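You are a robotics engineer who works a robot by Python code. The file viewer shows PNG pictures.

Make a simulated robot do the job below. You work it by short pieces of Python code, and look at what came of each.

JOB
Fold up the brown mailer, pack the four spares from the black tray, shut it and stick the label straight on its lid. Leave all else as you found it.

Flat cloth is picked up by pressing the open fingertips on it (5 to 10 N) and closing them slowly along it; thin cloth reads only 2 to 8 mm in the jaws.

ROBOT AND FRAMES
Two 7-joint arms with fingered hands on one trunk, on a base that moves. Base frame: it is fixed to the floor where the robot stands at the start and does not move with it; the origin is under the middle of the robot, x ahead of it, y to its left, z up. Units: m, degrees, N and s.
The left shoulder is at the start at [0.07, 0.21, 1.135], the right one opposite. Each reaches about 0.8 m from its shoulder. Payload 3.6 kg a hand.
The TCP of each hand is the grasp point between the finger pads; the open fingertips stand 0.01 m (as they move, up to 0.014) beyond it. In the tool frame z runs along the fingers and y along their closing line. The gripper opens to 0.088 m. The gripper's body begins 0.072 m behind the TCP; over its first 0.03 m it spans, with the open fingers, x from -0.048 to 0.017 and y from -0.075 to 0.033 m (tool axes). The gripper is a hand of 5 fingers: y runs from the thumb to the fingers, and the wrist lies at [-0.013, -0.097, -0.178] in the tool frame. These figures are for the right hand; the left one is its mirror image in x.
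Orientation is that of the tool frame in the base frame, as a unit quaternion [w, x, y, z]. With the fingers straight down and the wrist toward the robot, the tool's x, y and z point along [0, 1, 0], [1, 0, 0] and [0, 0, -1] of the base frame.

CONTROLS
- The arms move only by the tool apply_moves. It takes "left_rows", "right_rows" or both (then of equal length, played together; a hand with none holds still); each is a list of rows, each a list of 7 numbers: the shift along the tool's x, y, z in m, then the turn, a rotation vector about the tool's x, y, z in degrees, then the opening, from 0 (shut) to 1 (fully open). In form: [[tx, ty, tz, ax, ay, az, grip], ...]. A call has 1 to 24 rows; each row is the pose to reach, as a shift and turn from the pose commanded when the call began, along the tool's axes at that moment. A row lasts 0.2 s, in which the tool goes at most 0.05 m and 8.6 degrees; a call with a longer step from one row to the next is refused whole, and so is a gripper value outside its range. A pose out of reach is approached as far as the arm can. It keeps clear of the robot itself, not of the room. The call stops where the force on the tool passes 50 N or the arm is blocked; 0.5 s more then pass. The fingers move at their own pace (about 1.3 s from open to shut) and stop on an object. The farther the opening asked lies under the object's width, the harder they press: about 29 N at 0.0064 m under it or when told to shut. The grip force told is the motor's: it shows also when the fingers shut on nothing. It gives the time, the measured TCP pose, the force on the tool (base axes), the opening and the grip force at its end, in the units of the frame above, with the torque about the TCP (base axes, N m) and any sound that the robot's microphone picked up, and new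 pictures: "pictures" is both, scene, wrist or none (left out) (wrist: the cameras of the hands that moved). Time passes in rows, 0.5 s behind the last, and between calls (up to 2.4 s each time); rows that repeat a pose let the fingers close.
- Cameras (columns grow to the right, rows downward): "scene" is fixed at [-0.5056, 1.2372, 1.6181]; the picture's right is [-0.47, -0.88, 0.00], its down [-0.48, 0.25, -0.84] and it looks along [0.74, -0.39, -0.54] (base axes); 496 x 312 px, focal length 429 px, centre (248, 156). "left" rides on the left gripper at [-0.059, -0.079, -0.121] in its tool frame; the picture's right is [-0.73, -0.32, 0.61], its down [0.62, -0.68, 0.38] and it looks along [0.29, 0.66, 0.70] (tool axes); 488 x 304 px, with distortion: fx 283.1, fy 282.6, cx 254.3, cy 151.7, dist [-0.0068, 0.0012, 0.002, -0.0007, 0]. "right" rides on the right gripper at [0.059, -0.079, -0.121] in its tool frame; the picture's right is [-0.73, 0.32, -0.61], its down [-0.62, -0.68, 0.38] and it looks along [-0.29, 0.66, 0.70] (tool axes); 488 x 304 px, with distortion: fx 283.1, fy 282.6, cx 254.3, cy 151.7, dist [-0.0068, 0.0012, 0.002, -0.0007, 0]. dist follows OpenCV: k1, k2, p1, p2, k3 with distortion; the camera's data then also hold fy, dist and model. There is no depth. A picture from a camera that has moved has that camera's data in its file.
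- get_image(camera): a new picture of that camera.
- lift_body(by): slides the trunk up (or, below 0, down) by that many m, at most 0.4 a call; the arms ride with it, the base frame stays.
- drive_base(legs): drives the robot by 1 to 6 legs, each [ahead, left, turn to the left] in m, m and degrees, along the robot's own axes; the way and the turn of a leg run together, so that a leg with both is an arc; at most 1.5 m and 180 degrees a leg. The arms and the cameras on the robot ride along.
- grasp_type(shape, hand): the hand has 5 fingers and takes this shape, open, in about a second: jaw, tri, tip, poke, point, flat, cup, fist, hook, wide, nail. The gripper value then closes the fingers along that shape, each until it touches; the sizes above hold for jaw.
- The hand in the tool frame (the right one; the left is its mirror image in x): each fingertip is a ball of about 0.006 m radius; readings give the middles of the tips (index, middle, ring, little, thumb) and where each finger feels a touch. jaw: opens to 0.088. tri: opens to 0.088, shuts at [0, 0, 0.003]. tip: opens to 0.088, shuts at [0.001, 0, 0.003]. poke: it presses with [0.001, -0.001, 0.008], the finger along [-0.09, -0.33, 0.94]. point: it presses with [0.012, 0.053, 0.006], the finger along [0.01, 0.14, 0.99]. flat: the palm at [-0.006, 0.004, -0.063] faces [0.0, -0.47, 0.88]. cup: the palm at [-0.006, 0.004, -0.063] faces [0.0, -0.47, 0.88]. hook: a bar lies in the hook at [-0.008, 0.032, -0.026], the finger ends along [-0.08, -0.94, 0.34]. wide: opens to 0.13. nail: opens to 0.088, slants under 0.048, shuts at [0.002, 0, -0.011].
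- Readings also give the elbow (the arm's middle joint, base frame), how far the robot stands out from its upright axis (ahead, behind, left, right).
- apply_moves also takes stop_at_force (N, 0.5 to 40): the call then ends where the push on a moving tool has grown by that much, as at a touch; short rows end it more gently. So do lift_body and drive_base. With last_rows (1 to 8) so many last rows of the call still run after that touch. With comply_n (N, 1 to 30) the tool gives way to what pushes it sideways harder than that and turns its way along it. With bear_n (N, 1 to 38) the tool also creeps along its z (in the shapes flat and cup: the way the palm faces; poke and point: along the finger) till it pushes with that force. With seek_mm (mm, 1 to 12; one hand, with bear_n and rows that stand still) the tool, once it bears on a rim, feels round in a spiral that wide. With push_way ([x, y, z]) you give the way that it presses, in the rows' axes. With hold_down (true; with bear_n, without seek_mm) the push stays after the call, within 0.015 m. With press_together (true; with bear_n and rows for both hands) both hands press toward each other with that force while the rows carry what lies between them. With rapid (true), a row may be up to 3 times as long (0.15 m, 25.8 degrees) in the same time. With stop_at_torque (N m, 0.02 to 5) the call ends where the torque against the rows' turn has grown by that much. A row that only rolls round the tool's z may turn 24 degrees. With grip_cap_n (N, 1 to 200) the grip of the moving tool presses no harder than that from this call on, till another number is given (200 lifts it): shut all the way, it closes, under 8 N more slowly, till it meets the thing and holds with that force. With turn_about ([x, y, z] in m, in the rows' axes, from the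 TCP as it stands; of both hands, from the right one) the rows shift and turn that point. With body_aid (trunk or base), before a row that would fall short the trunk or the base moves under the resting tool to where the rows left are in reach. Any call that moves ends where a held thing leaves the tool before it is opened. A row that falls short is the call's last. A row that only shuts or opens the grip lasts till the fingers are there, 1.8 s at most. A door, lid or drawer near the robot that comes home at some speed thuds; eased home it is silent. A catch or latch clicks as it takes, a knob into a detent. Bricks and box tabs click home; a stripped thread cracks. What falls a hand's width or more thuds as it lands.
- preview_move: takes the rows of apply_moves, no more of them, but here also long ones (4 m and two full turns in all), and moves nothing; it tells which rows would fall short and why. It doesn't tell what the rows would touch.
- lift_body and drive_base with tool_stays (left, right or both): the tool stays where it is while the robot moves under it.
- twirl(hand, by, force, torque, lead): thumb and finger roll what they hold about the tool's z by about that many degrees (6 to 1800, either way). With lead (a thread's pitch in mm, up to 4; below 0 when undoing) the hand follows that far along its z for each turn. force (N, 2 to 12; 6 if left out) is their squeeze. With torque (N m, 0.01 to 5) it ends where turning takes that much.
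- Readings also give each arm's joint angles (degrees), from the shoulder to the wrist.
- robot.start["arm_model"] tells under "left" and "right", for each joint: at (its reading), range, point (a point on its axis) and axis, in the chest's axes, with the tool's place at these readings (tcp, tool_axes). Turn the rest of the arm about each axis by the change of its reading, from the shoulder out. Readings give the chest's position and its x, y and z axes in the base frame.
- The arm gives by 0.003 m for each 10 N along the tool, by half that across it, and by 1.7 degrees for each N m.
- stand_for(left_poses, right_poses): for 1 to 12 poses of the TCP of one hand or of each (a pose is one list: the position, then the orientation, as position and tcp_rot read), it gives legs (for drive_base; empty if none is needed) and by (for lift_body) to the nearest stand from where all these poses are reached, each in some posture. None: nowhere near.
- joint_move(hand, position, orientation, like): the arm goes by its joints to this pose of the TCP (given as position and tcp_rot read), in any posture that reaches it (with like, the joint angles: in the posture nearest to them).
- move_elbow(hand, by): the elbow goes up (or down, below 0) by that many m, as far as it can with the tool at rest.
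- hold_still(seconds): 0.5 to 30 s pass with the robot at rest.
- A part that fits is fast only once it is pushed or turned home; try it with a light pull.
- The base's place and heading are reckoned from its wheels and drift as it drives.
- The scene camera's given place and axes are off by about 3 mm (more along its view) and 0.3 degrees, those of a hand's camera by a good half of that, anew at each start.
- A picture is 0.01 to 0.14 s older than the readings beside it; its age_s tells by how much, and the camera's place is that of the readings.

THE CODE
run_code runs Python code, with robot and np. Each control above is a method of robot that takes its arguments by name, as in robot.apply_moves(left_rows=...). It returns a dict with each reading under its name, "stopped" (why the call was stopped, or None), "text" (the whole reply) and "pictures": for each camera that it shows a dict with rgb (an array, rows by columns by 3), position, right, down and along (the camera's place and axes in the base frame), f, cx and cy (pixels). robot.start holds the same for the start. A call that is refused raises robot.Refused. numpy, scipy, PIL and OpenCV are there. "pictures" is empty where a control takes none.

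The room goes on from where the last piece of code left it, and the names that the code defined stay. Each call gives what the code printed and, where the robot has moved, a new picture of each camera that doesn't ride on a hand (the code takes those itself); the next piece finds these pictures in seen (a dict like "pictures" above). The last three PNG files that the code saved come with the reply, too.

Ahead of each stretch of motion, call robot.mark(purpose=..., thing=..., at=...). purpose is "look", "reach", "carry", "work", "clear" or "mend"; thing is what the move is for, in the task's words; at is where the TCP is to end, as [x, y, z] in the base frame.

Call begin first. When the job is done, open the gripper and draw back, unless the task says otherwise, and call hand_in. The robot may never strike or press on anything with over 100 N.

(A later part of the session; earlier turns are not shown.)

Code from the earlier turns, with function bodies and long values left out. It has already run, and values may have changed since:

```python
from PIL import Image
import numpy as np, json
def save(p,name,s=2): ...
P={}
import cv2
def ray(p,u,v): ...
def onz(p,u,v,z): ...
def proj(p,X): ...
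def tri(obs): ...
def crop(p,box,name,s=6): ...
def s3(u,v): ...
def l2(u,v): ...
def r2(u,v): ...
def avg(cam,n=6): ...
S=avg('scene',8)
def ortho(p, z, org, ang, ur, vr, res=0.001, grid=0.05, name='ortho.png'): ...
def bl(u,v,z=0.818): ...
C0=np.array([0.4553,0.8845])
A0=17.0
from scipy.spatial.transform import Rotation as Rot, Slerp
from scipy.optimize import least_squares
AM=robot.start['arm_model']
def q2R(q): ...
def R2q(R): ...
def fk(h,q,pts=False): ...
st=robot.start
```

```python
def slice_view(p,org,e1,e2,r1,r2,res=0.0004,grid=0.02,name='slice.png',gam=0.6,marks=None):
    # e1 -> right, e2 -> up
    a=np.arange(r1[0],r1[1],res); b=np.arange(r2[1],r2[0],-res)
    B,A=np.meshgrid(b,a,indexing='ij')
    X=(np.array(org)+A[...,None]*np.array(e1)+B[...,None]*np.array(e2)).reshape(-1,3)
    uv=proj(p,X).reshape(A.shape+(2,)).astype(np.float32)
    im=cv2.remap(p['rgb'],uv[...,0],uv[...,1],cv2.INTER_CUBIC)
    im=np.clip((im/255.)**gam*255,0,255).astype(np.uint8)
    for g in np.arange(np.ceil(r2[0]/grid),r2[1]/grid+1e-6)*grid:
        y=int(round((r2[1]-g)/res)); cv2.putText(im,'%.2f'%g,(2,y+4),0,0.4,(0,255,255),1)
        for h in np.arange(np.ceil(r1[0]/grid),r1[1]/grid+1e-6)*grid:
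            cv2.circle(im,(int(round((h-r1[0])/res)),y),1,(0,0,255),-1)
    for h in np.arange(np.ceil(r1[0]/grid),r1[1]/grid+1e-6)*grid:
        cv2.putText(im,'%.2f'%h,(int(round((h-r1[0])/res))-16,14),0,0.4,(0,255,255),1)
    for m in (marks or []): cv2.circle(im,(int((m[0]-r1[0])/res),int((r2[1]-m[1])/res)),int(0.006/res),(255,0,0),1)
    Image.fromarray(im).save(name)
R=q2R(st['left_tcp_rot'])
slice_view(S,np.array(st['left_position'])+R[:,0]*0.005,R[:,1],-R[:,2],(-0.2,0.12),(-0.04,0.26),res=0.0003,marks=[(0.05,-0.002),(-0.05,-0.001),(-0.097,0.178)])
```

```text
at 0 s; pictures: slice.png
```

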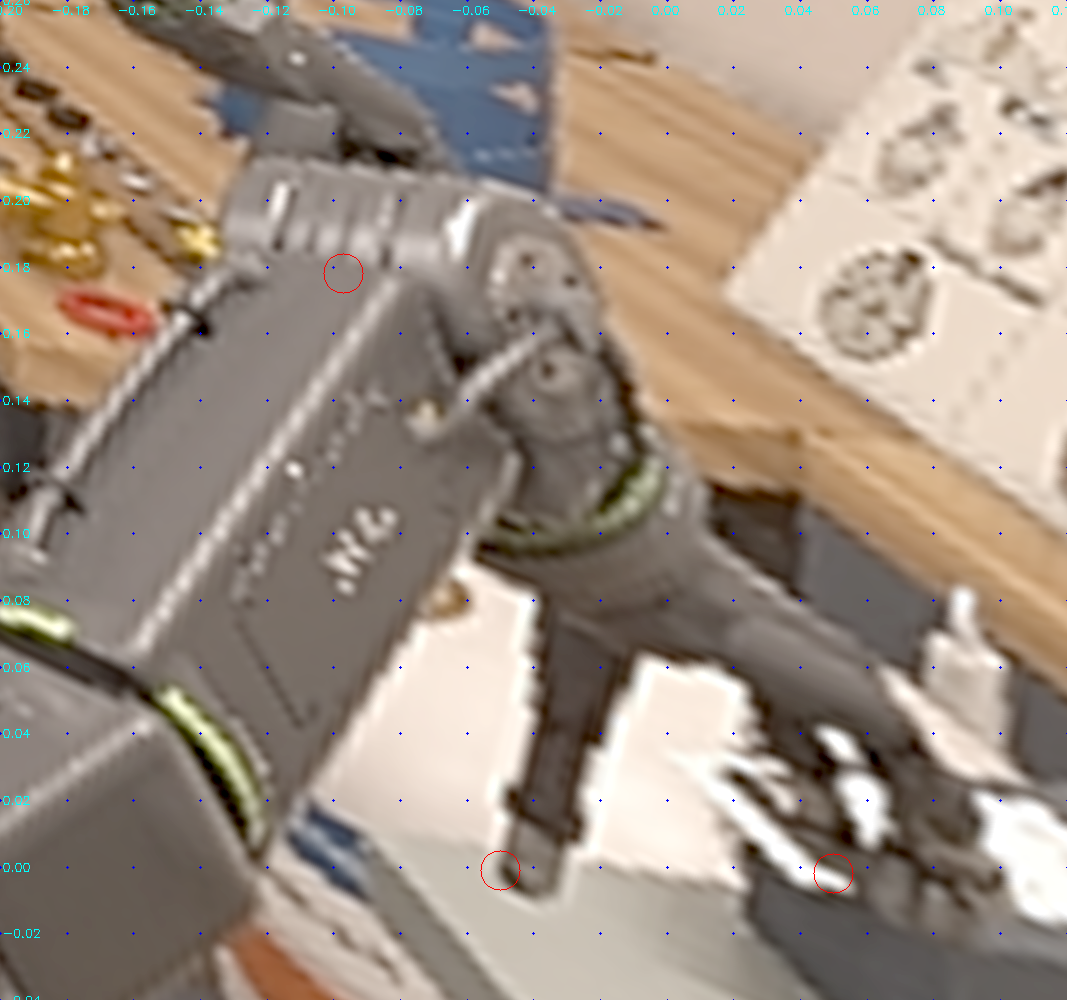

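```python
A0=16.45; ZT=0.815
R0=np.array([[0,1,0],[1,0,0],[0,0,-1.]]).T
def Rz(a): return Rot.from_euler('z',a,degrees=True).as_matrix()
def Rx(a): return Rot.from_euler('x',a,degrees=True).as_matrix()
def Ry(a): return Rot.from_euler('y',a,degrees=True).as_matrix()
def ori(yaw,pitch=0,roll=0): return Rz(yaw)@Rx(roll)@Ry(-pitch)@R0
def wrist_ok(h,T,R,D,v0,lift):
    # returns distance shoulder-wrist, and range of wrist bends over the swivel
    sg=1 if h=='left' else -1
    Sh=np.array([-D+0.07,v0+sg*0.21,1.135+lift-ZT]); W=np.array(T)+R@np.array([sg*0.013,-0.097,-0.178]); ax=R@np.array([0,0.604,0.797])
    d=W-Sh; n=np.linalg.norm(d); 
    if n>0.59: return 'far %.2f'%n
    e=d/n; a=(0.308**2-0.2927**2+n*n)/(2*n); r=np.sqrt(0.308**2-a*a)
    dn=np.array([0,0,-1.]); e1=dn-e*(dn@e); e1/=np.linalg.norm(e1); e2=np.cross(e,e1); 
    if e2[1]*sg<0:e2=-e2
    out=[]
    for sw in (30,60,90,120):
        E=Sh+a*e+r*(np.cos(np.radians(sw))*e1+np.sin(np.radians(sw))*e2); f=(W-E)/np.linalg.norm(W-E)
        out.append(int(np.degrees(np.arccos(f@ax))))
    return '%.2f %s'%(n,out)
keys=[('left',(-0.03,0.03,0),ori(-70,10)),('right',(-0.26,-0.05,0.0),ori(25,0)),('right',(0.09,-0.16,0.02),ori(90,10)),('right',(-0.03,-0.35,0.02),ori(90,0)),('left',(-0.03,0.35,0.02),ori(-90,0)),
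      ('right',(-0.03,-0.1,0.05),ori(90,0)),('left',(-0.03,-0.1,0.05),ori(-90,0)),('right',(0.08,-0.05,0.28),ori(20,20)),('right',(0.11,-0.53,0.02),ori(0,0)),('right',(0.1,-0.1,0.1),ori(110,30))]
for D,v0,lift in [(0.47,-0.05,0.2),(0.52,-0.05,0.1),(0.52,-0.05,0.18),(0.55,-0.05,0.1)]:
    print(D,v0,lift)
    for h,T,R in keys: print('   ',h,T,wrist_ok(h,T,R,D,v0,lift))
```

```text
0.47 -0.05 0.2
    left (-0.03, 0.03, 0) 0.50 [52, 35, 18, 13]
    right (-0.26, -0.05, 0.0) 0.38 [66, 74, 77, 75]
    right (0.09, -0.16, 0.02) far 0.61
    right (-0.03, -0.35, 0.02) 0.53 [87, 74, 60, 49]
    left (-0.03, 0.35, 0.02) 0.58 [90, 82, 73, 67]
    right (-0.03, -0.1, 0.05) 0.49 [71, 54, 36, 21]
    left (-0.03, -0.1, 0.05) 0.51 [63, 48, 31, 18]
    right (0.08, -0.05, 0.28) 0.39 [67, 63, 56, 47]
    right (0.11, -0.53, 0.02) far 0.60
    right (0.1, -0.1, 0.1) far 0.65
0.52 -0.05 0.1
    left (-0.03, 0.03, 0) 0.47 [63, 45, 26, 13]
    right (-0.26, -0.05, 0.0) 0.31 [75, 79, 79, 75]
    right (0.09, -0.16, 0.02) far 0.60
    right (-0.03, -0.35, 0.02) 0.52 [96, 81, 67, 55]
    left (-0.03, 0.35, 0.02) 0.56 [99, 89, 79, 72]
    right (-0.03, -0.1, 0.05) 0.48 [82, 65, 46, 31]
    left (-0.03, -0.1, 0.05) 0.50 [75, 59, 42, 28]
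    right (0.08, -0.05, 0.28) 0.42 [76, 68, 55, 40]
    right (0.11, -0.53, 0.02) 0.59 [46, 40, 33, 28]
    right (0.1, -0.1, 0.1) far 0.66
0.52 -0.05 0.18
    left (-0.03, 0.03, 0) 0.52 [54, 39, 24, 18]
    right (-0.26, -0.05, 0.0) 0.37 [61, 68, 71, 70]
    right (0.09, -0.16, 0.02) far 0.64
    right (-0.03, -0.35, 0.02) 0.56 [86, 76, 65, 57]
    left (-0.03, 0.35, 0.02) far 0.60
    right (-0.03, -0.1, 0.05) 0.52 [73, 58, 42, 30]
    left (-0.03, -0.1, 0.05) 0.54 [65, 52, 38, 28]
    right (0.08, -0.05, 0.28) 0.43 [65, 59, 50, 39]
    right (0.11, -0.53, 0.02) far 0.62
    right (0.1, -0.1, 0.1) far 0.69
0.55 -0.05 0.1
    left (-0.03, 0.03, 0) 0.49 [63, 46, 29, 18]
    right (-0.26, -0.05, 0.0) 0.32 [72, 75, 74, 70]
    right (0.09, -0.16, 0.02) far 0.63
    right (-0.03, -0.35, 0.02) 0.55 [94, 82, 69, 60]
    left (-0.03, 0.35, 0.02) 0.59 [95, 89, 83, 79]
    right (-0.03, -0.1, 0.05) 0.51 [81, 66, 49, 37]
    left (-0.03, -0.1, 0.05) 0.53 [74, 60, 45, 34]
    right (0.08, -0.05, 0.28) 0.45 [72, 63, 51, 36]
    right (0.11, -0.53, 0.02) far 0.61
    right (0.1, -0.1, 0.1) far 0.69
at 0 s; pictures: none, as the robot has not moved
```

```python
S0=S; L0=avg('left',6); R0p=avg('right',6)
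RB=Rz(A0); OB=np.array([C0[0],C0[1],ZT])
def W(b): return OB+RB@np.array(b,float)
def Bc(x): return (np.array(x)-OB)@RB
goal=W([-0.48,-0.04,0])[:2]; th=np.radians(A0-0.1)
d=goal-np.array([-0.0006,0.0025]); c,s=np.cos(th/2+np.radians(0.1)),np.sin(th/2+np.radians(0.1))
tw=np.array([c*d[0]+s*d[1],-s*d[0]+c*d[1]])/np.sinc(th/2/np.pi)
print(goal,tw)
robot.mark(purpose='reach',thing='brown mailer',at=W([0,0,0.3]).tolist())
r=robot.lift_body(by=0.15)
r=robot.drive_base(legs=[[float(tw[0]),float(tw[1]),float(A0-0.1)]])
print(r['text']); last=r
for c in ['left','right']:
    P[c]=avg(c,4); save(P[c],c+'.png',2)
```

```text
[0.00627487 0.71021163] [0.10902985 0.70173248]
t: 7.5
left_position: [0.2107, 1.1795, 1.1915]
left_tcp_rot: [0.001, 0.6, 0.8, -0.002]
left_ft_force: [-0.4, 0.6, 0.8]
left_torque: [0.06, -0.04, -0.02]
left_grip_width: 0.0877
left_finger_force: 0.1
left_shape: jaw
left_fingertips: [[-0.0055, 0.0495, 0.0018], [0.0082, 0.0499, 0.0031], [0.0236, 0.0505, 0.0001], [0.0369, 0.0479, -0.0155], [-0.0003, -0.0493, 0.0013]]
left_joint angles: [-66.7, 64.7, 95.3, 141.0, 88.1, -80.9, 26.1]
left_elbow: [-0.151, 1.1896, 1.2451]
right_position: [0.5112, 0.8854, 1.1944]
right_tcp_rot: [0.001, 0.6, 0.8, -0.001]
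right_ft_force: [-0.1, 0.5, -0.5]
right_torque: [0.01, 0.01, 0.0]
right_grip_width: 0.0877
right_finger_force: 0.1
right_shape: jaw
right_fingertips: [[0.0048, 0.0492, 0.0018], [-0.0091, 0.0506, 0.0033], [-0.0228, 0.05, 0.0], [-0.0361, 0.0483, -0.0162], [-0.0004, -0.05, 0.0007]]
right_joint angles: [111.2, 17.5, -97.8, 101.3, 72.5, -81.0, 86.2]
right_elbow: [0.4301, 0.551, 1.3856]
trunk travel left (down, up): [-0.82, 0.12]
robot x, y, heading: [0.0132, 0.7161, 16.1]
stands out: [0.585, 0.267, 0.566, 0.329]
chest position: [0.0181, 0.7207, 1.2852]
chest axes: [[0.9603, 0.2789, -0.0018], [-0.2789, 0.9603, -0.0021], [0.0012, 0.0025, 1.0]]
at 7 s; pictures: scene, left.png, right.png
```

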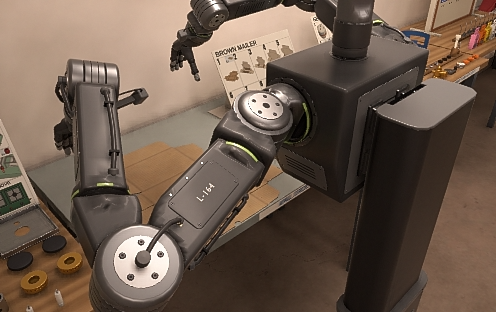

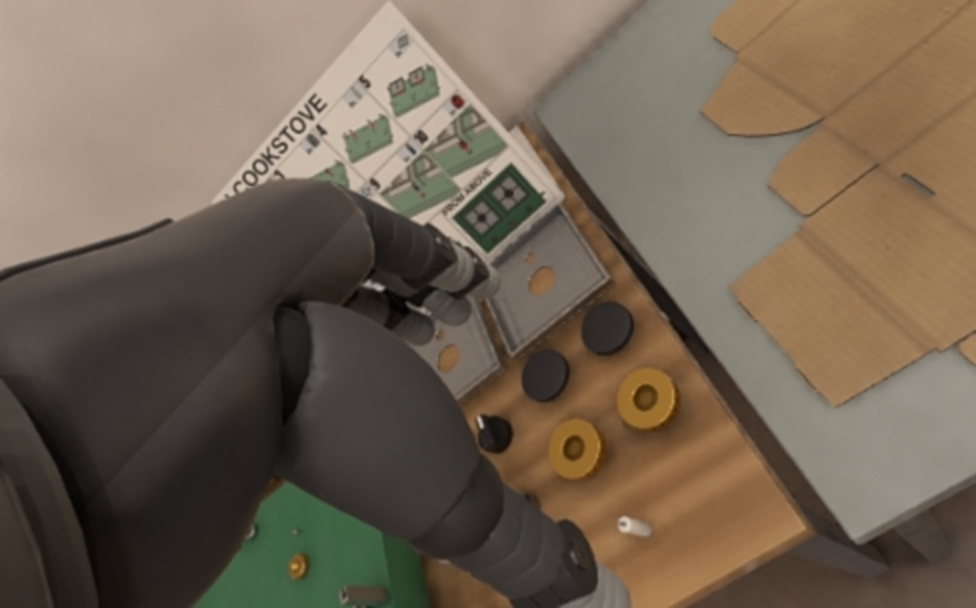

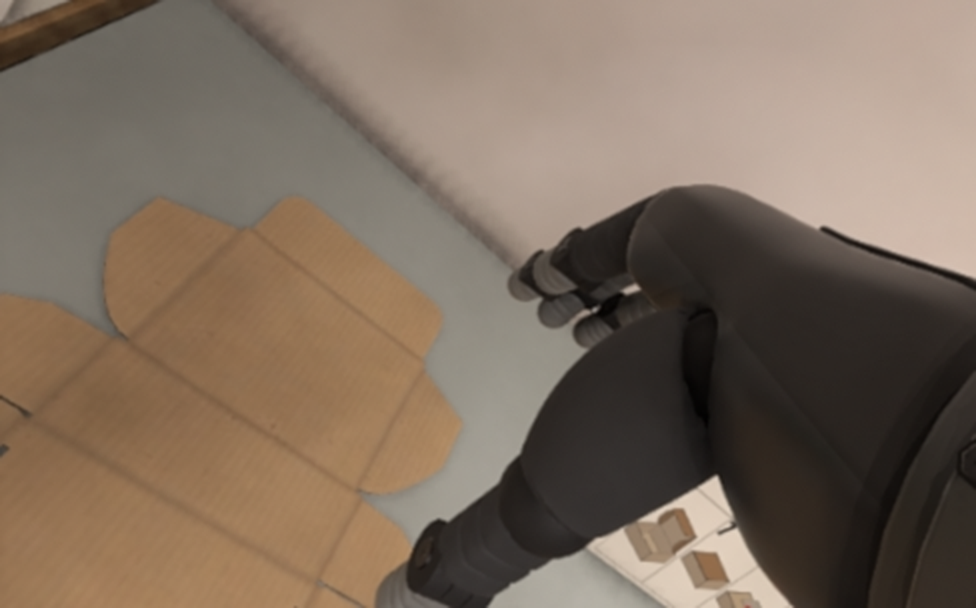

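```python
ortho(P['left'],0.818,C0,A0,(-0.2,0.44),(-0.1,0.36),res=0.0006,name='oL.png');
ortho(P['right'],0.818,C0,A0,(-0.0,0.44),(-0.25,0.25),res=0.0005,name='oR.png');
def l2(u,v): return (P['left'],u/2-0.5,v/2-0.5)
def r2(u,v): return (P['right'],u/2-0.5,v/2-0.5)
for n,o in dict(wingtip=[l2(701,111),r2(160,197)],lidcrease=[l2(823,120),r2(127,340)],backL=[l2(877,165),r2(27,413)],tuck=[l2(736,55),r2(247,229)]).items():
    X,e=tri(o); print(n,Bc(X).round(4),e)
crop(P['left'],(340,0,488,120),'cl.png',8)
```

```text
wingtip [0.2639 0.181  0.0085] [0.0016, 0.0016]
lidcrease [0.1488 0.1161 0.0039] [0.0021, 0.0021]
backL [0.0697 0.1247 0.0104] [0.0011, 0.0011]
tuck [0.2906 0.1131 0.0115] [0.0022, 0.0022]
at 7 s; pictures: oL.png, oR.png, cl.png
```

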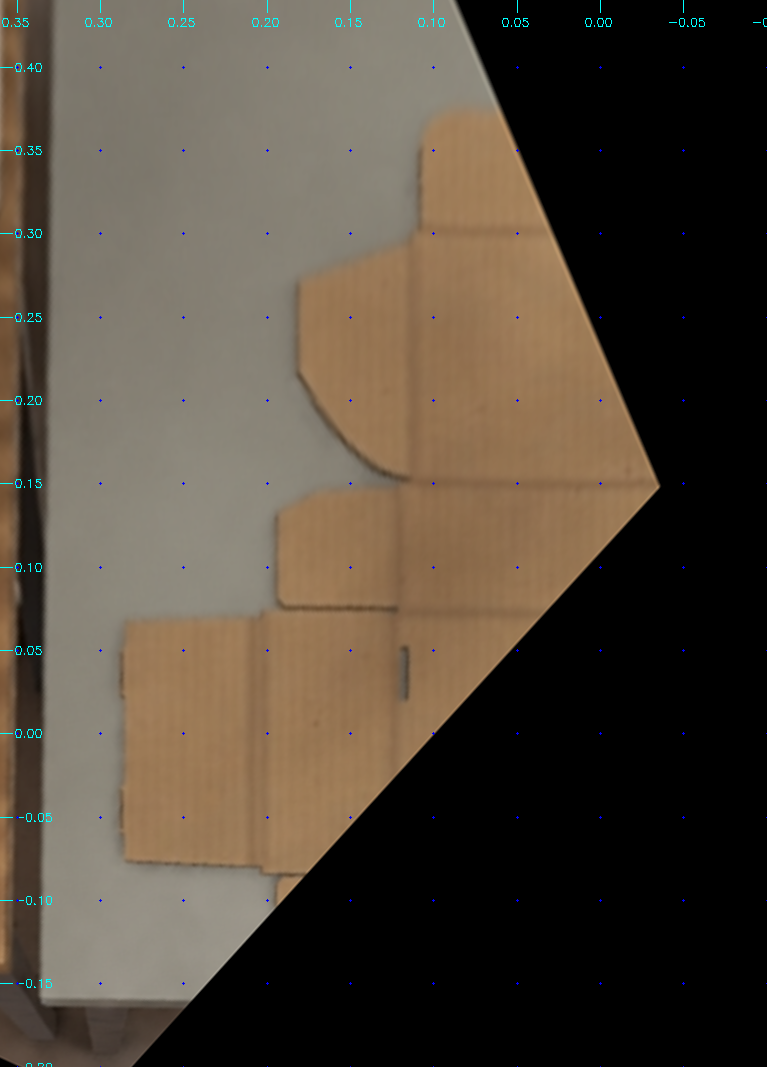

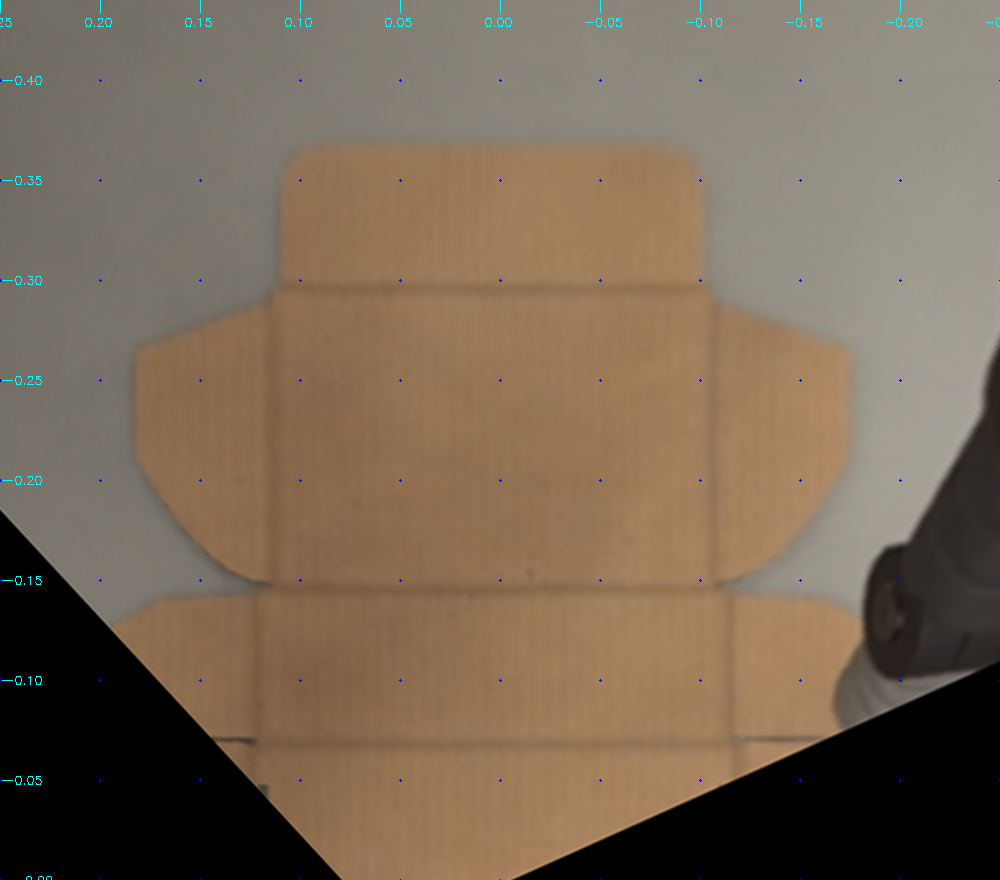

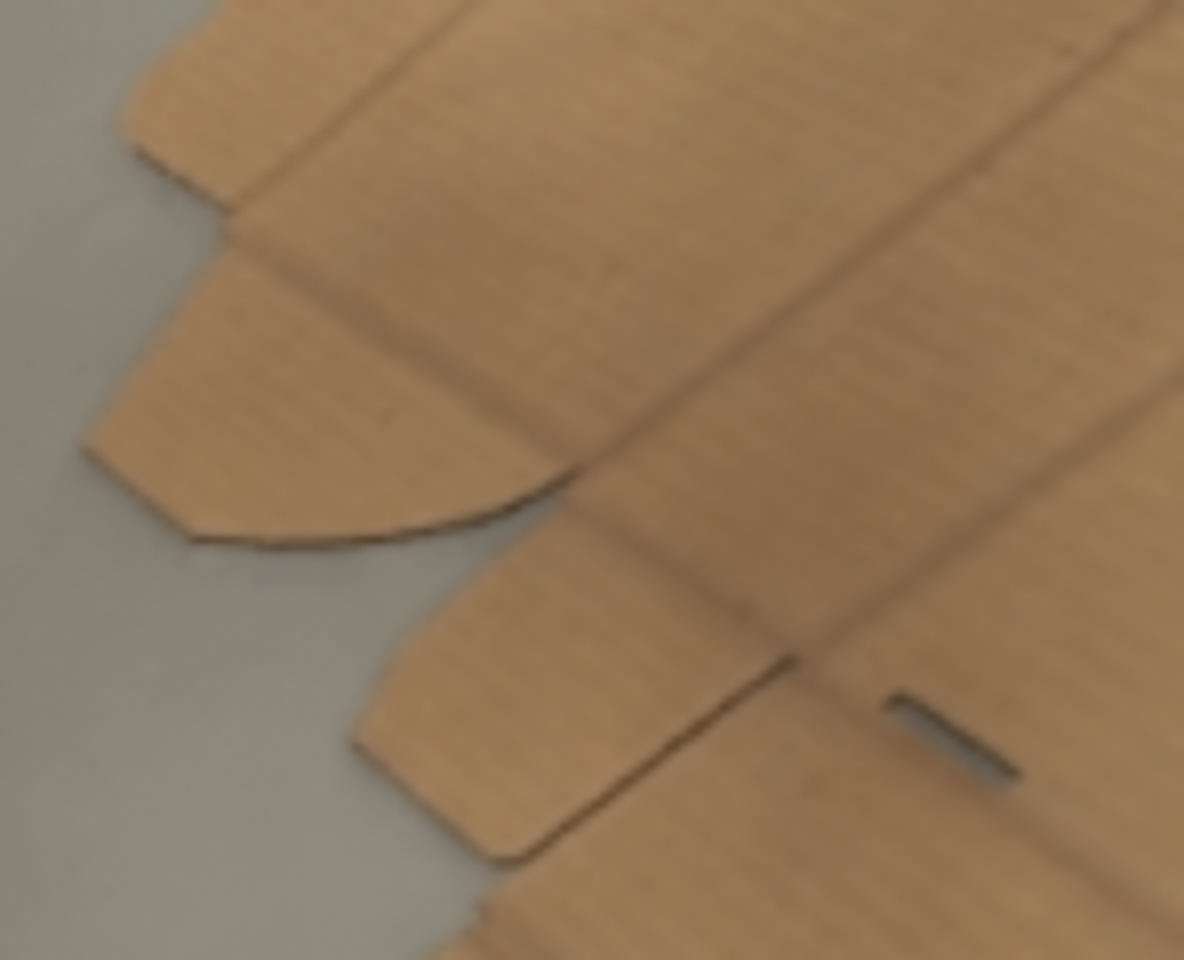

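```python
ZT=0.820; OB=np.array([C0[0],C0[1],ZT])+RB@np.array([-0.007,0.003,0])
cmd={}; grip={'left':1.0,'right':1.0}
def meas(h,r=None):
    r=r or last
    return Bc(r[h+'_position']), RB.T@q2R(r[h+'_tcp_rot'])
def sync(h=None):
    for k in ([h] if h else ['left','right']): cmd[k]=meas(k)
def tips(h,r=None):
    r=r or last; T,R=meas(h,r); return T+np.array(r[h+'_fingertips'])@R.T
def ypr(R):
    M=R@R0.T; a=Rot.from_matrix(M).as_euler('ZXY',degrees=True); return np.array([a[0],-a[2],a[1]])
def rep(r=None,hs=('left','right')):
    r=r or last
    print('t',r['t'],'stopped:',r['stopped'])
    for h in hs:
        T,R=meas(h,r)
        print(' ',h,'T',T.round(4),'ypr',ypr(R).round(1),'F',(np.array(r[h+'_ft_force'])@RB).round(1),'w',r[h+'_grip_width'],'ff',r[h+'_finger_force'],'q',np.round(r[h+'_joint angles']).astype(int).tolist(),'elb',Bc(r[h+'_elbow']).round(2))
    known=['t:','left_position','left_tcp','left_ft','left_torque','left_grip_w','left_finger_f','left_shape','left_fingertips','left_joint','left_elbow']
    known+= [k.replace('left','right') for k in known]+['trunk travel','robot x','stands out','chest ']
    for ln in r['text'].split('\n'):
        if not any(ln.startswith(k) for k in known): print('  |',ln)
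def interp(a,b,s):
    return (a[0]+(b[0]-a[0])*s, a[1]@Rot.from_rotvec(Rot.from_matrix(a[1].T@b[1]).as_rotvec()*s).as_matrix(), a[2]+(b[2]-a[2])*s)
def dense(h,wps,step=0.04,ang=7.5):
    # wps: (T,R[,grip[,step]]) in the box frame -> list of poses
    cur=(cmd[h][0],cmd[h][1],grip[h]); out=[]
    for w in wps:
        nx=(np.array(w[0],float),cur[1] if w[1] is None else w[1],cur[2] if len(w)<3 or w[2] is None else w[2]); stp=w[3] if len(w)>3 else step
        n=max(1,int(np.ceil(max(np.linalg.norm(nx[0]-cur[0])/stp,np.degrees(Rot.from_matrix(cur[1].T@nx[1]).magnitude())/ang)-1e-6)))
        out+=[interp(cur,nx,(i+1)/n) for i in range(n)]; cur=nx
    return out
def stretch(h,ps,n):
    if len(ps)==n: return ps
    al=[(cmd[h][0],cmd[h][1],grip[h])]+ps; out=[]
    for i in range(1,n+1):
        x=i*len(ps)/n; k=min(int(x),len(ps)-1); out.append(interp(al[k],al[k+1],x-k))
    return out
def rows_of(h,ps):
    T0,Rc=cmd[h]
    return [[float(x) for x in list(Rc.T@(T-T0))+list(np.degrees(Rot.from_matrix(Rc.T@R).as_rotvec()))+[min(1,max(0,g))]] for T,R,g in ps]
def plan(left=None,right=None,step=0.04,ang=7.5):
    ps={h:dense(h,w,step,ang) for h,w in (('left',left),('right',right)) if w}
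    n=max(len(p) for p in ps.values())
    return {h:stretch(h,p,n) for h,p in ps.items()},n
def prev(left=None,right=None,step=0.04,ang=7.5):
    ps,n=plan(left,right,step,ang)
    idx=np.unique(np.round(np.linspace(0,n-1,min(n,24))).astype(int))
    r=robot.preview_move(**{h+'_rows':rows_of(h,[p[i] for i in idx]) for h,p in ps.items()}); print(n,'rows;',r['text'])
def go(left=None,right=None,step=0.04,ang=7.5,quiet=False,**kw):
    global last
    ps,n=plan(left,right,step,ang); nc=int(np.ceil(n/24)); m=int(np.ceil(n/nc))
    for i in range(0,n,m):
        r=robot.apply_moves(**{h+'_rows':rows_of(h,p[i:i+m]) for h,p in ps.items()},**kw); last=r
        for h,p in ps.items():
            e=p[i:i+m][-1]; cmd[h]=(e[0],e[1]); grip[h]=e[2]
            T,R=meas(h); F=np.array(r[h+'_ft_force'])@RB
            if r['stopped'] or 'bear_n' in kw or 'comply_n' in kw or np.linalg.norm(T-e[0])>0.004+0.0004*np.linalg.norm(F) or np.degrees(Rot.from_matrix(R.T@e[1]).magnitude())>3:
                if np.linalg.norm(F)>2.5:
                    Ft=R.T@F; T=T-R@(Ft*np.array([0.00015,0.00015,0.0003]))
                cmd[h]=(T,R)
        if r['stopped']: break
    if not quiet: rep(r)
    return r
def shape(h,s):
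    global last
    last=robot.grasp_type(shape=s,hand=h); grip[h]=1.0
    print(h,s,last[h+'_fingertips'])
def mark(p,thing,b): robot.mark(purpose=p,thing=thing,at=[round(float(x),4) for x in W(b)])
def look(cams=('left','right'),n=3,s=2):
    for c in cams:
        P[c]=avg(c,n); save(P[c],c+'.png',s if c!='scene' else 3)
sync(); rep()
mark('reach','front wall of the brown mailer',(-0.31,-0.1,0.04))
shape('right','flat')
look(['right'])
```

```text
t 7.5 stopped: None
  left T [-0.1441  0.3492  0.3715] ypr [-0.2 -0.1 -0.2] F [-0.2  0.7  0.8] w 0.0877 ff 0.1 q [-67, 65, 95, 141, 88, -81, 26] elb [-0.49  0.46  0.43]
  right T [ 0.0609 -0.018   0.3744] ypr [-0.2 -0.  -0.2] F [ 0.   0.5 -0.5] w 0.0877 ff 0.1 q [111, 18, -98, 101, 72, -81, 86] elb [-0.11 -0.32  0.57]
right flat [[0.0106, 0.078, -0.0164], [-0.0091, 0.0847, -0.0121], [-0.0271, 0.0786, -0.0169], [-0.0447, 0.0622, -0.0276], [0.0416, 0.0429, -0.0376]]
at 8 s; pictures: scene, right.png
```

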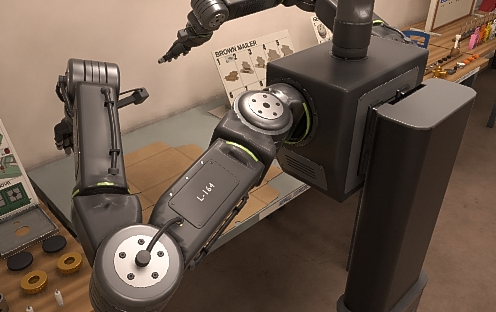

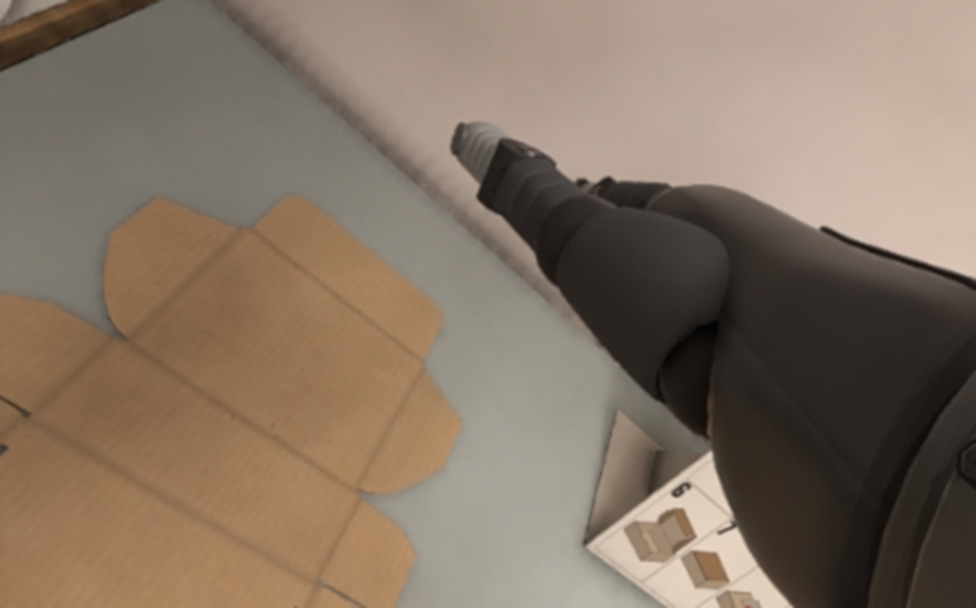

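```python
MID=np.array([-0.0091,0.0847,-0.0121])
def at(pt,R,loc): return np.array(pt,float)-R@np.array(loc)
RL=ori(-70,0); RR=ori(20,12)
Lw=[((-0.06,0.22,0.25),ori(-40,0)),((0.012,0.0,0.04),RL)]
Rw=[((-0.12,-0.13,0.27),ori(10,8)),((-0.27,-0.11,0.13),RR),(at((-0.225,-0.04,0.03),RR,MID),RR)]
prev(Lw,Rw)
```

```text
16 rows; left hand would fall short: row 13, 14, 15, 16 (row 13: joint 1, 2 at its end (1 is at the shoulder); short by 0.027 m and 3.0 degrees; another posture of the arm reaches the last pose; with body_aid the robot looks for a place from which the rows are in reach)
right hand would fall short: row 5, 6, 7, 8, 9, 10, 11, 12, 13, 14, 15, 16 (row 5: joint 4 at its end (1 is at the shoulder); short by 0.027 m and 1.0 degrees; another posture of the arm reaches the last pose; with body_aid the robot looks for a place from which the rows are in reach)
left fingertips at the last pose, as now bent (base frame): [[0.484, 0.845, 0.859], [0.496, 0.852, 0.858], [0.507, 0.86, 0.861], [0.517, 0.87, 0.877], [0.429, 0.927, 0.86]]
right fingertips at the last pose, as now bent (base frame): [[0.224, 0.793, 0.855], [0.241, 0.782, 0.851], [0.246, 0.763, 0.855], [0.242, 0.738, 0.862], [0.174, 0.795, 0.868]]
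at 8 s; pictures: scene
```

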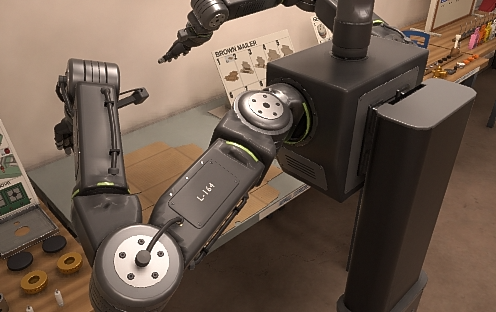

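```python
def chest(r=None):
    r=r or last; return Bc(r['chest position']), RB.T@np.array(r['chest axes']).T
def fkB(h,q,ch=None):
    c,Rc=ch or chest(); T,R,PP=fk(h,q,True); return c+Rc@T,Rc@R,c+PP@Rc.T
for h in ['left','right']:
    T,R,PP=fkB(h,last[h+'_joint angles']); print(h,T-meas(h)[0],PP[3])
def ik(h,T,R,q0,ch=None,elbow=None,wq=1e-4):
    rg=np.array(AM[h]['range']); q0=np.clip(np.array(q0,float),rg[:,0]+2,rg[:,1]-2)
    def f(q):
        t,r,PP=fkB(h,q,ch); e=[(t-T)*10,Rot.from_matrix(r@R.T).as_rotvec()*2,(q-q0)*wq]
        if elbow is not None: e.append((PP[3]-elbow)*0.3)
        return np.concatenate(e)
    s=least_squares(f,q0,bounds=(rg[:,0]+1,rg[:,1]-1)); t,r,PP=fkB(h,s.x,ch)
    return s.x,np.linalg.norm(t-T)+Rot.from_matrix(r@R.T).magnitude()*0.2,PP[3]
def postures(h,T,R,ch=None,n=25):
    rg=np.array(AM[h]['range']); rs=np.random.RandomState(0); out=[]
    for i in range(n):
        q,e,el=ik(h,np.array(T),R,rg[:,0]+(rg[:,1]-rg[:,0])*(0.15+0.7*rs.rand(7)),ch)
        if e<0.002: out.append((min((q-rg[:,0]).min(),(rg[:,1]-q).min()),q,el))
    out.sort(key=lambda x:-x[0])
    for m,q,el in out[:10]: print('  ',int(m),q.round().astype(int).tolist(),el.round(2))
    return out
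print('L');postures('left',*Lw[-1]);print('R');postures('right',*Rw[-1]);
```

```text
left [-0.00232991 -0.00196577  0.00019691] [-0.48628637  0.46042284  0.42531976]
right [-0.00192857 -0.00151665  0.00218133] [-0.11011143 -0.31623047  0.56959102]
L
   25 [34, 29, -56, 91, 59, -56, -27] [-0.22  0.3   0.24]
   21 [30, 27, -50, 91, 57, -59, -30] [-0.23  0.29  0.23]
   19 [28, 25, -47, 91, 55, -62, -32] [-0.24  0.28  0.22]
   15 [24, 21, -40, 91, -128, 66, 145] [-0.25  0.26  0.21]
   13 [44, 33, -71, 91, -115, 47, 159] [-0.19  0.31  0.28]
   13 [23, 19, -37, 91, 50, -68, -37] [-0.25  0.25  0.2 ]
   10 [21, 17, -33, 91, 48, -70, -39] [-0.26  0.24  0.19]
   8 [19, 14, -30, 91, 46, -72, -41] [-0.27  0.23  0.19]
   7 [19, 13, -28, 91, 45, -74, -43] [-0.27  0.23  0.19]
   6 [18, 12, -27, 91, -136, 74, 137] [-0.27  0.22  0.18]
R
   21 [-25, 33, -70, 122, -58, -59, 69] [-0.5  -0.39  0.21]
   21 [-25, 33, -70, 122, -58, -59, 69] [-0.5  -0.39  0.21]
   21 [-45, 22, -48, 122, 121, 40, -126] [-0.59 -0.34  0.24]
   20 [-23, 33, -71, 122, -58, -60, 70] [-0.49 -0.39  0.21]
   18 [-21, 34, -74, 122, -57, -62, 71] [-0.48 -0.4   0.21]
   17 [-20, 34, -75, 122, 123, 63, -108] [-0.48 -0.4   0.21]
   17 [-48, 19, -44, 122, -58, -36, 50] [-0.6  -0.33  0.25]
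   17 [-19, 34, -76, 122, 123, 64, -108] [-0.47 -0.4   0.21]
   14 [-15, 35, -80, 122, -56, -66, 74] [-0.46 -0.4   0.2 ]
   3 [1, 35, -97, 122, -52, -78, 83] [-0.39 -0.4   0.2 ]
at 8 s; pictures: none, as the robot has not moved
```

```python
def jm(h,T,R,like=None):
    global last
    kw={} if like is None else dict(like=[float(x) for x in like])
    last=robot.joint_move(hand=h,position=[float(x) for x in W(T)],orientation=[float(x) for x in R2q(RB@R)],**kw); sync(h); rep(last,[h])
RR=ori(30,10)
TR=at((-0.225,-0.04,0.07),RR,MID)
qR,e,el=ik('right',TR,RR,[-20,35,-70,122,-58,-59,69]); print(qR.round(),e,el)
qL,e,el=ik('left',np.array((0.012,0.01,0.10)),RL,[45,35,-70,91,62,-50,-22]); print(qL.round(),e,el)
for h,q in (('right',qR),('left',qL)):
    q0=np.array(last[h+'_joint angles'])
    for s in np.linspace(0,1,7):
        T,R,PP=fkB(h,q0+(q-q0)*s); print(h,T.round(2),PP[3].round(2))
```

```text
[-18.  41. -74. 135. -45. -61.  57.] 1.9427602283477684e-06 [-0.46315547 -0.43218694  0.22601279]
[ 47.  37. -67. 100.  67. -54. -17.] 5.291857233295655e-07 [-0.1914769   0.33363155  0.29490251]
right [ 0.06 -0.02  0.38] [-0.11 -0.32  0.57]
right [ 0.05 -0.02  0.26] [-0.1  -0.34  0.46]
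right [ 0.   -0.02  0.16] [-0.12 -0.36  0.36]
right [-0.06 -0.02  0.09] [-0.19 -0.38  0.27]
right [-0.14 -0.03  0.05] [-0.27 -0.4   0.22]
right [-0.22 -0.05  0.03] [-0.37 -0.41  0.2 ]
right [-0.3  -0.07  0.04] [-0.46 -0.43  0.23]
left [-0.15  0.35  0.37] [-0.49  0.46  0.43]
left [-0.12  0.35  0.32] [-0.48  0.45  0.37]
left [-0.08  0.32  0.26] [-0.45  0.43  0.32]
left [-0.04  0.25  0.21] [-0.39  0.41  0.27]
left [-0.01  0.15  0.17] [-0.33  0.39  0.26]
left [0.01 0.06 0.14] [-0.26  0.36  0.26]
left [0.01 0.01 0.1 ] [-0.19  0.33  0.29]
at 8 s; pictures: none, as the robot has not moved
```

```python
TR=at((-0.205,-0.04,0.105),RR,MID)
qR,e,el=ik('right',TR,RR,[-20,35,-70,122,-58,-59,69]); print(qR.round(),e,el)
mark('reach','front wall of the brown mailer',TR)
jm('right',TR,RR,qR)
mark('reach','base of the brown mailer',(0.012,0.0,0.01))
jm('left',(0.012,0.01,0.09),RL,qL)
look()
```

```text
[-15.  41. -73. 142. -39. -67.  51.] 2.9222274302597913e-06 [-0.44969223 -0.43137357  0.2218008 ]
t 12.5 stopped: None
  right T [-0.2796 -0.0727  0.0785] ypr [30.1 10.3  0. ] F [0.7 0.2 0.3] w 0.0 ff 0.0 q [-18, 41, -70, 142, -39, -65, 50] elb [-0.46 -0.43  0.22]
t 16.9 stopped: None
  left T [0.0136 0.0079 0.0901] ypr [-70.1  -0.1   0. ] F [-0.5  0.4 -0.1] w 0.0878 ff 0.0 q [46, 37, -67, 99, 66, -53, -18] elb [-0.19  0.33  0.29]
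at 17 s; pictures: scene, left.png, right.png
```

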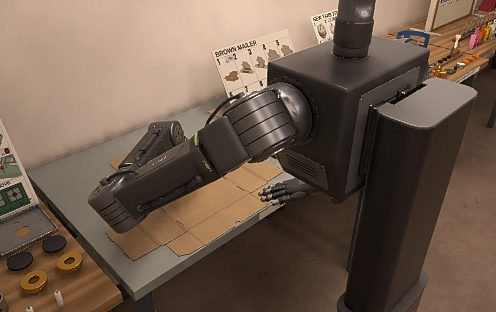

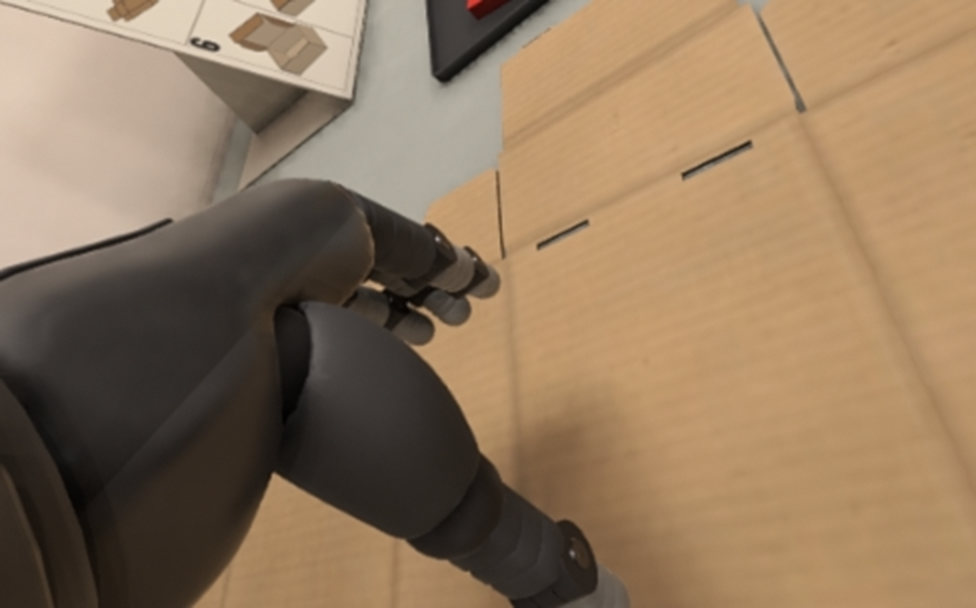

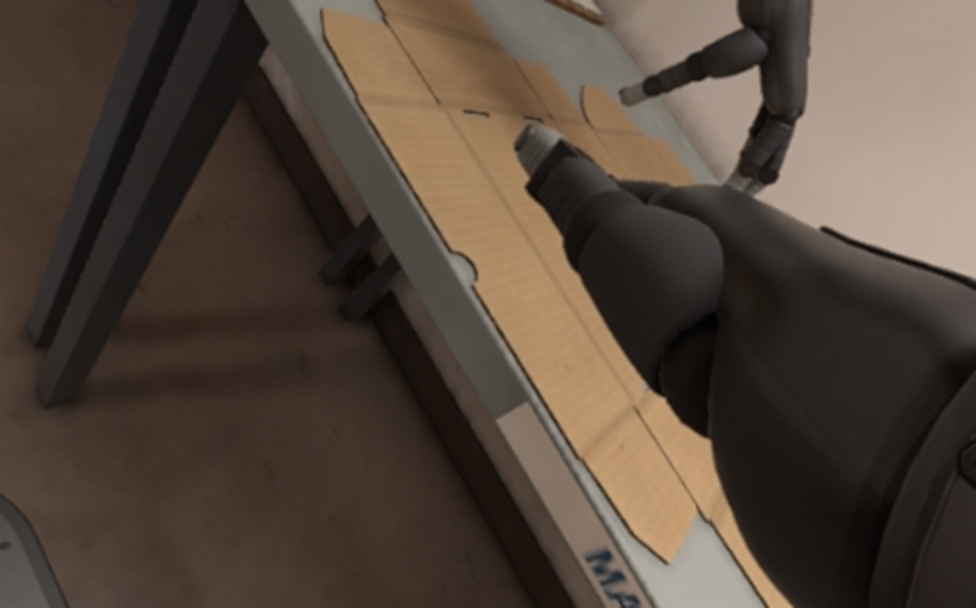

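```python
PL1=P['left'];PR1=P['right']
go(left=[((0.012,0.0,0.028),RL)],quiet=True)
go(left=[((0.012,0.0,0.0),RL)],step=0.003,stop_at_force=3)
print(tips('left').round(4))
```

```text
t 20.0 stopped: stopped in row 8 (left hand): the force on the tool changed by as much as was asked; the commanded pose now lies on the row's line, as far along as the tool got
  left T [0.0103 0.0004 0.0131] ypr [-70.1  -0.   -0.1] F [-0.  -0.8  0. ] w 0.0878 ff 0.0 q [40, 31, -70, 87, 64, -45, -25] elb [-0.2   0.3   0.26]
  right T [-0.2788 -0.0733  0.0795] ypr [30.1 10.3  0. ] F [-0.3 -0.  -0.3] w 0.0 ff 0.0 q [-18, 41, -70, 142, -39, -65, 50] elb [-0.46 -0.43  0.22]
  | left joints allow a turn about the tool's z of: [90.0, -90.0]
  | stopped in row 8 (left hand): the force on the tool changed by as much as was asked; the commanded pose now lies on the row's line, as far along as the tool got
[[ 0.022  -0.048   0.0113]
 [ 0.035  -0.0437  0.01  ]
 [ 0.0497 -0.039   0.0129]
 [ 0.0613 -0.0321  0.0285]
 [-0.0068  0.0467  0.0118]]
at 20 s; pictures: scene
```

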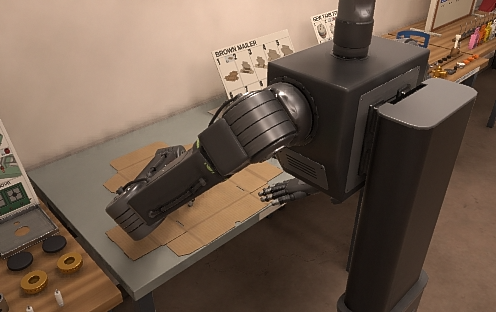

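```python
def top(p,w,ur,vr,res=0.0005,name='o.png',grid=0.02): return ortho(p,ZT+w,OB[:2],A0,ur,vr,res=res,grid=grid,name=name)
top(PL1,0.003,(-0.14,0.18),(-0.32,0.08),res=0.0004,name='oL.png');
top(PR1,0.003,(-0.2,0.1),(-0.22,0.3),res=0.0004,name='oR.png');
```

```text
at 20 s; pictures: oL.png, oR.png
```

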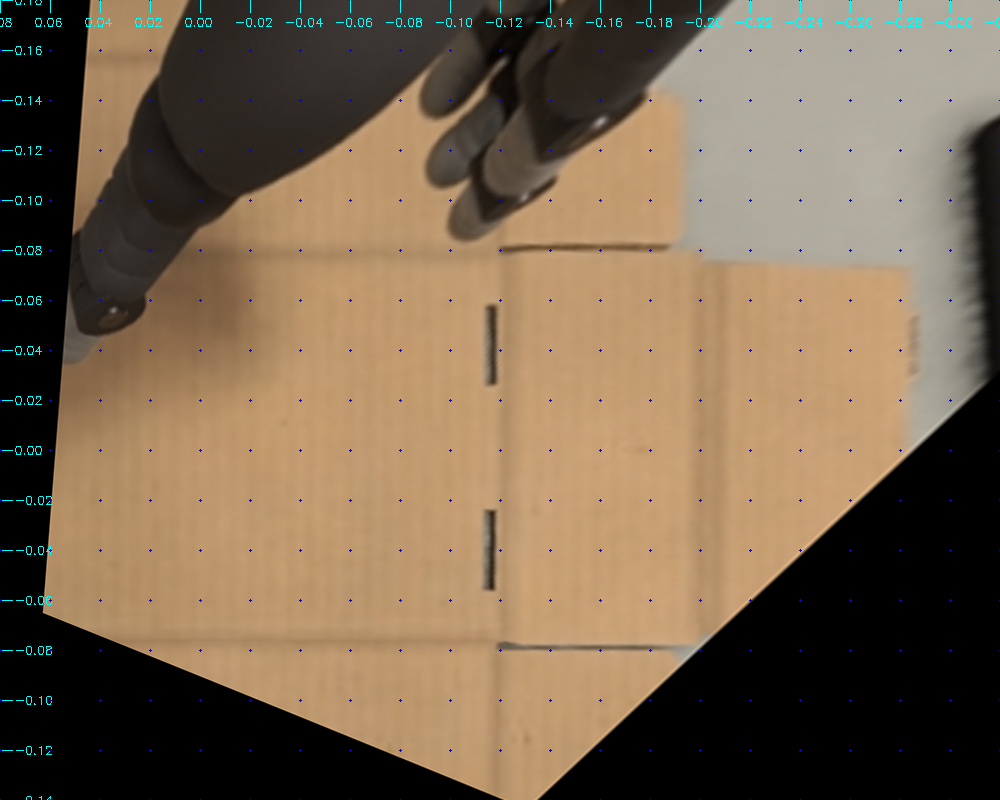

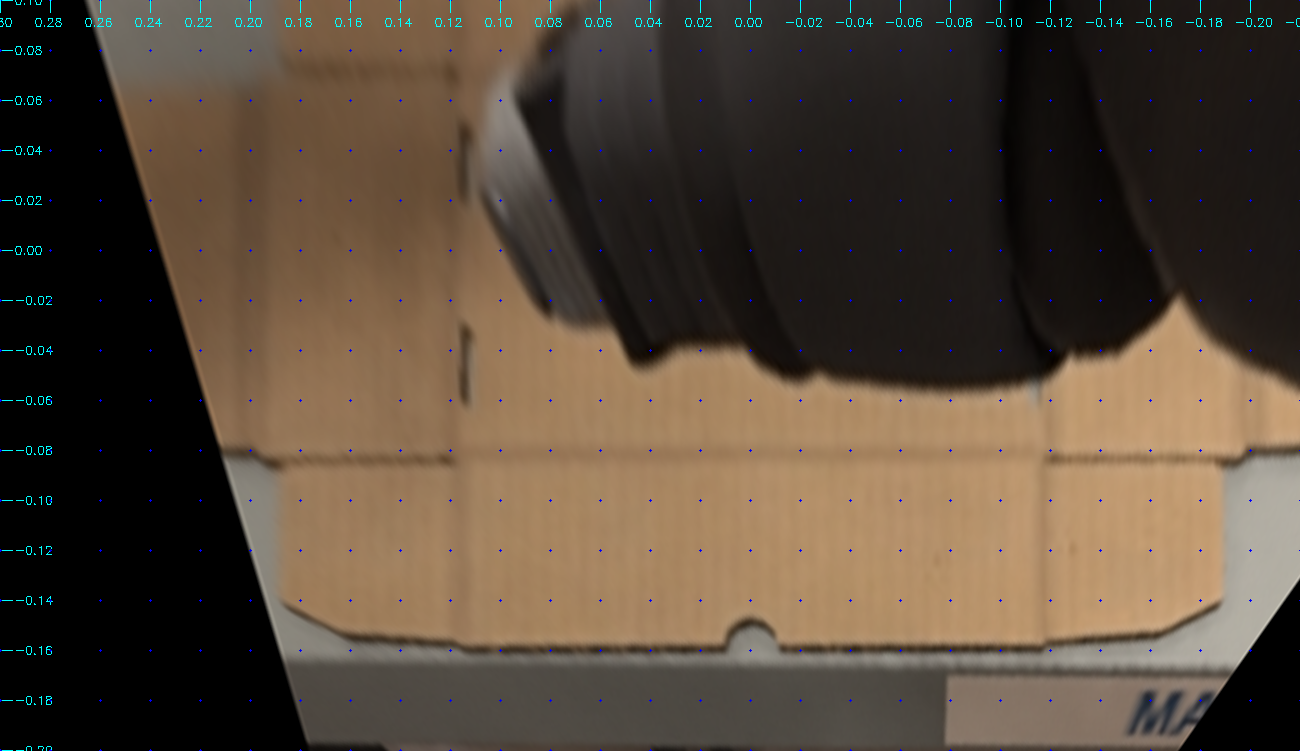

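```python
T,R=cmd['left']
mark('work','brown mailer',T+[-0.045,0,0])
go(left=[(T,RL),(T,RL),(T,RL),(T,RL),(T+[-0.045,0,0],RL,None,0.006),(T+[-0.045,0,0],RL)],bear_n=7,hold_down=True)
look()
top(P['right'],0.002,(-0.24,0.1),(-0.22,0.3),res=0.0005,name='oR.png');
```

```text
t 23.1 stopped: None
  left T [-0.0313 -0.0009  0.0111] ypr [-69.5   1.2   0.3] F [ 2.8 -0.8  7.5] w 0.0825 ff 0.1 q [35, 36, -70, 97, 56, -44, -17] elb [-0.23  0.32  0.26]
  right T [-0.279  -0.0733  0.0795] ypr [30.1 10.3  0. ] F [ 1.3  0.  -0.3] w 0.0 ff 0.0 q [-18, 41, -70, 142, -39, -65, 50] elb [-0.46 -0.43  0.22]
  | left_still pressing with: 7
  | left_touch: [-, [0.0075, 0.053, 0.0092], -, -, [-0.0003, -0.051, 0.007]]
  | left joints allow a turn about the tool's z of: [160.0, -90.0]
at 23 s; pictures: scene, left.png, right.png, oR.png
```

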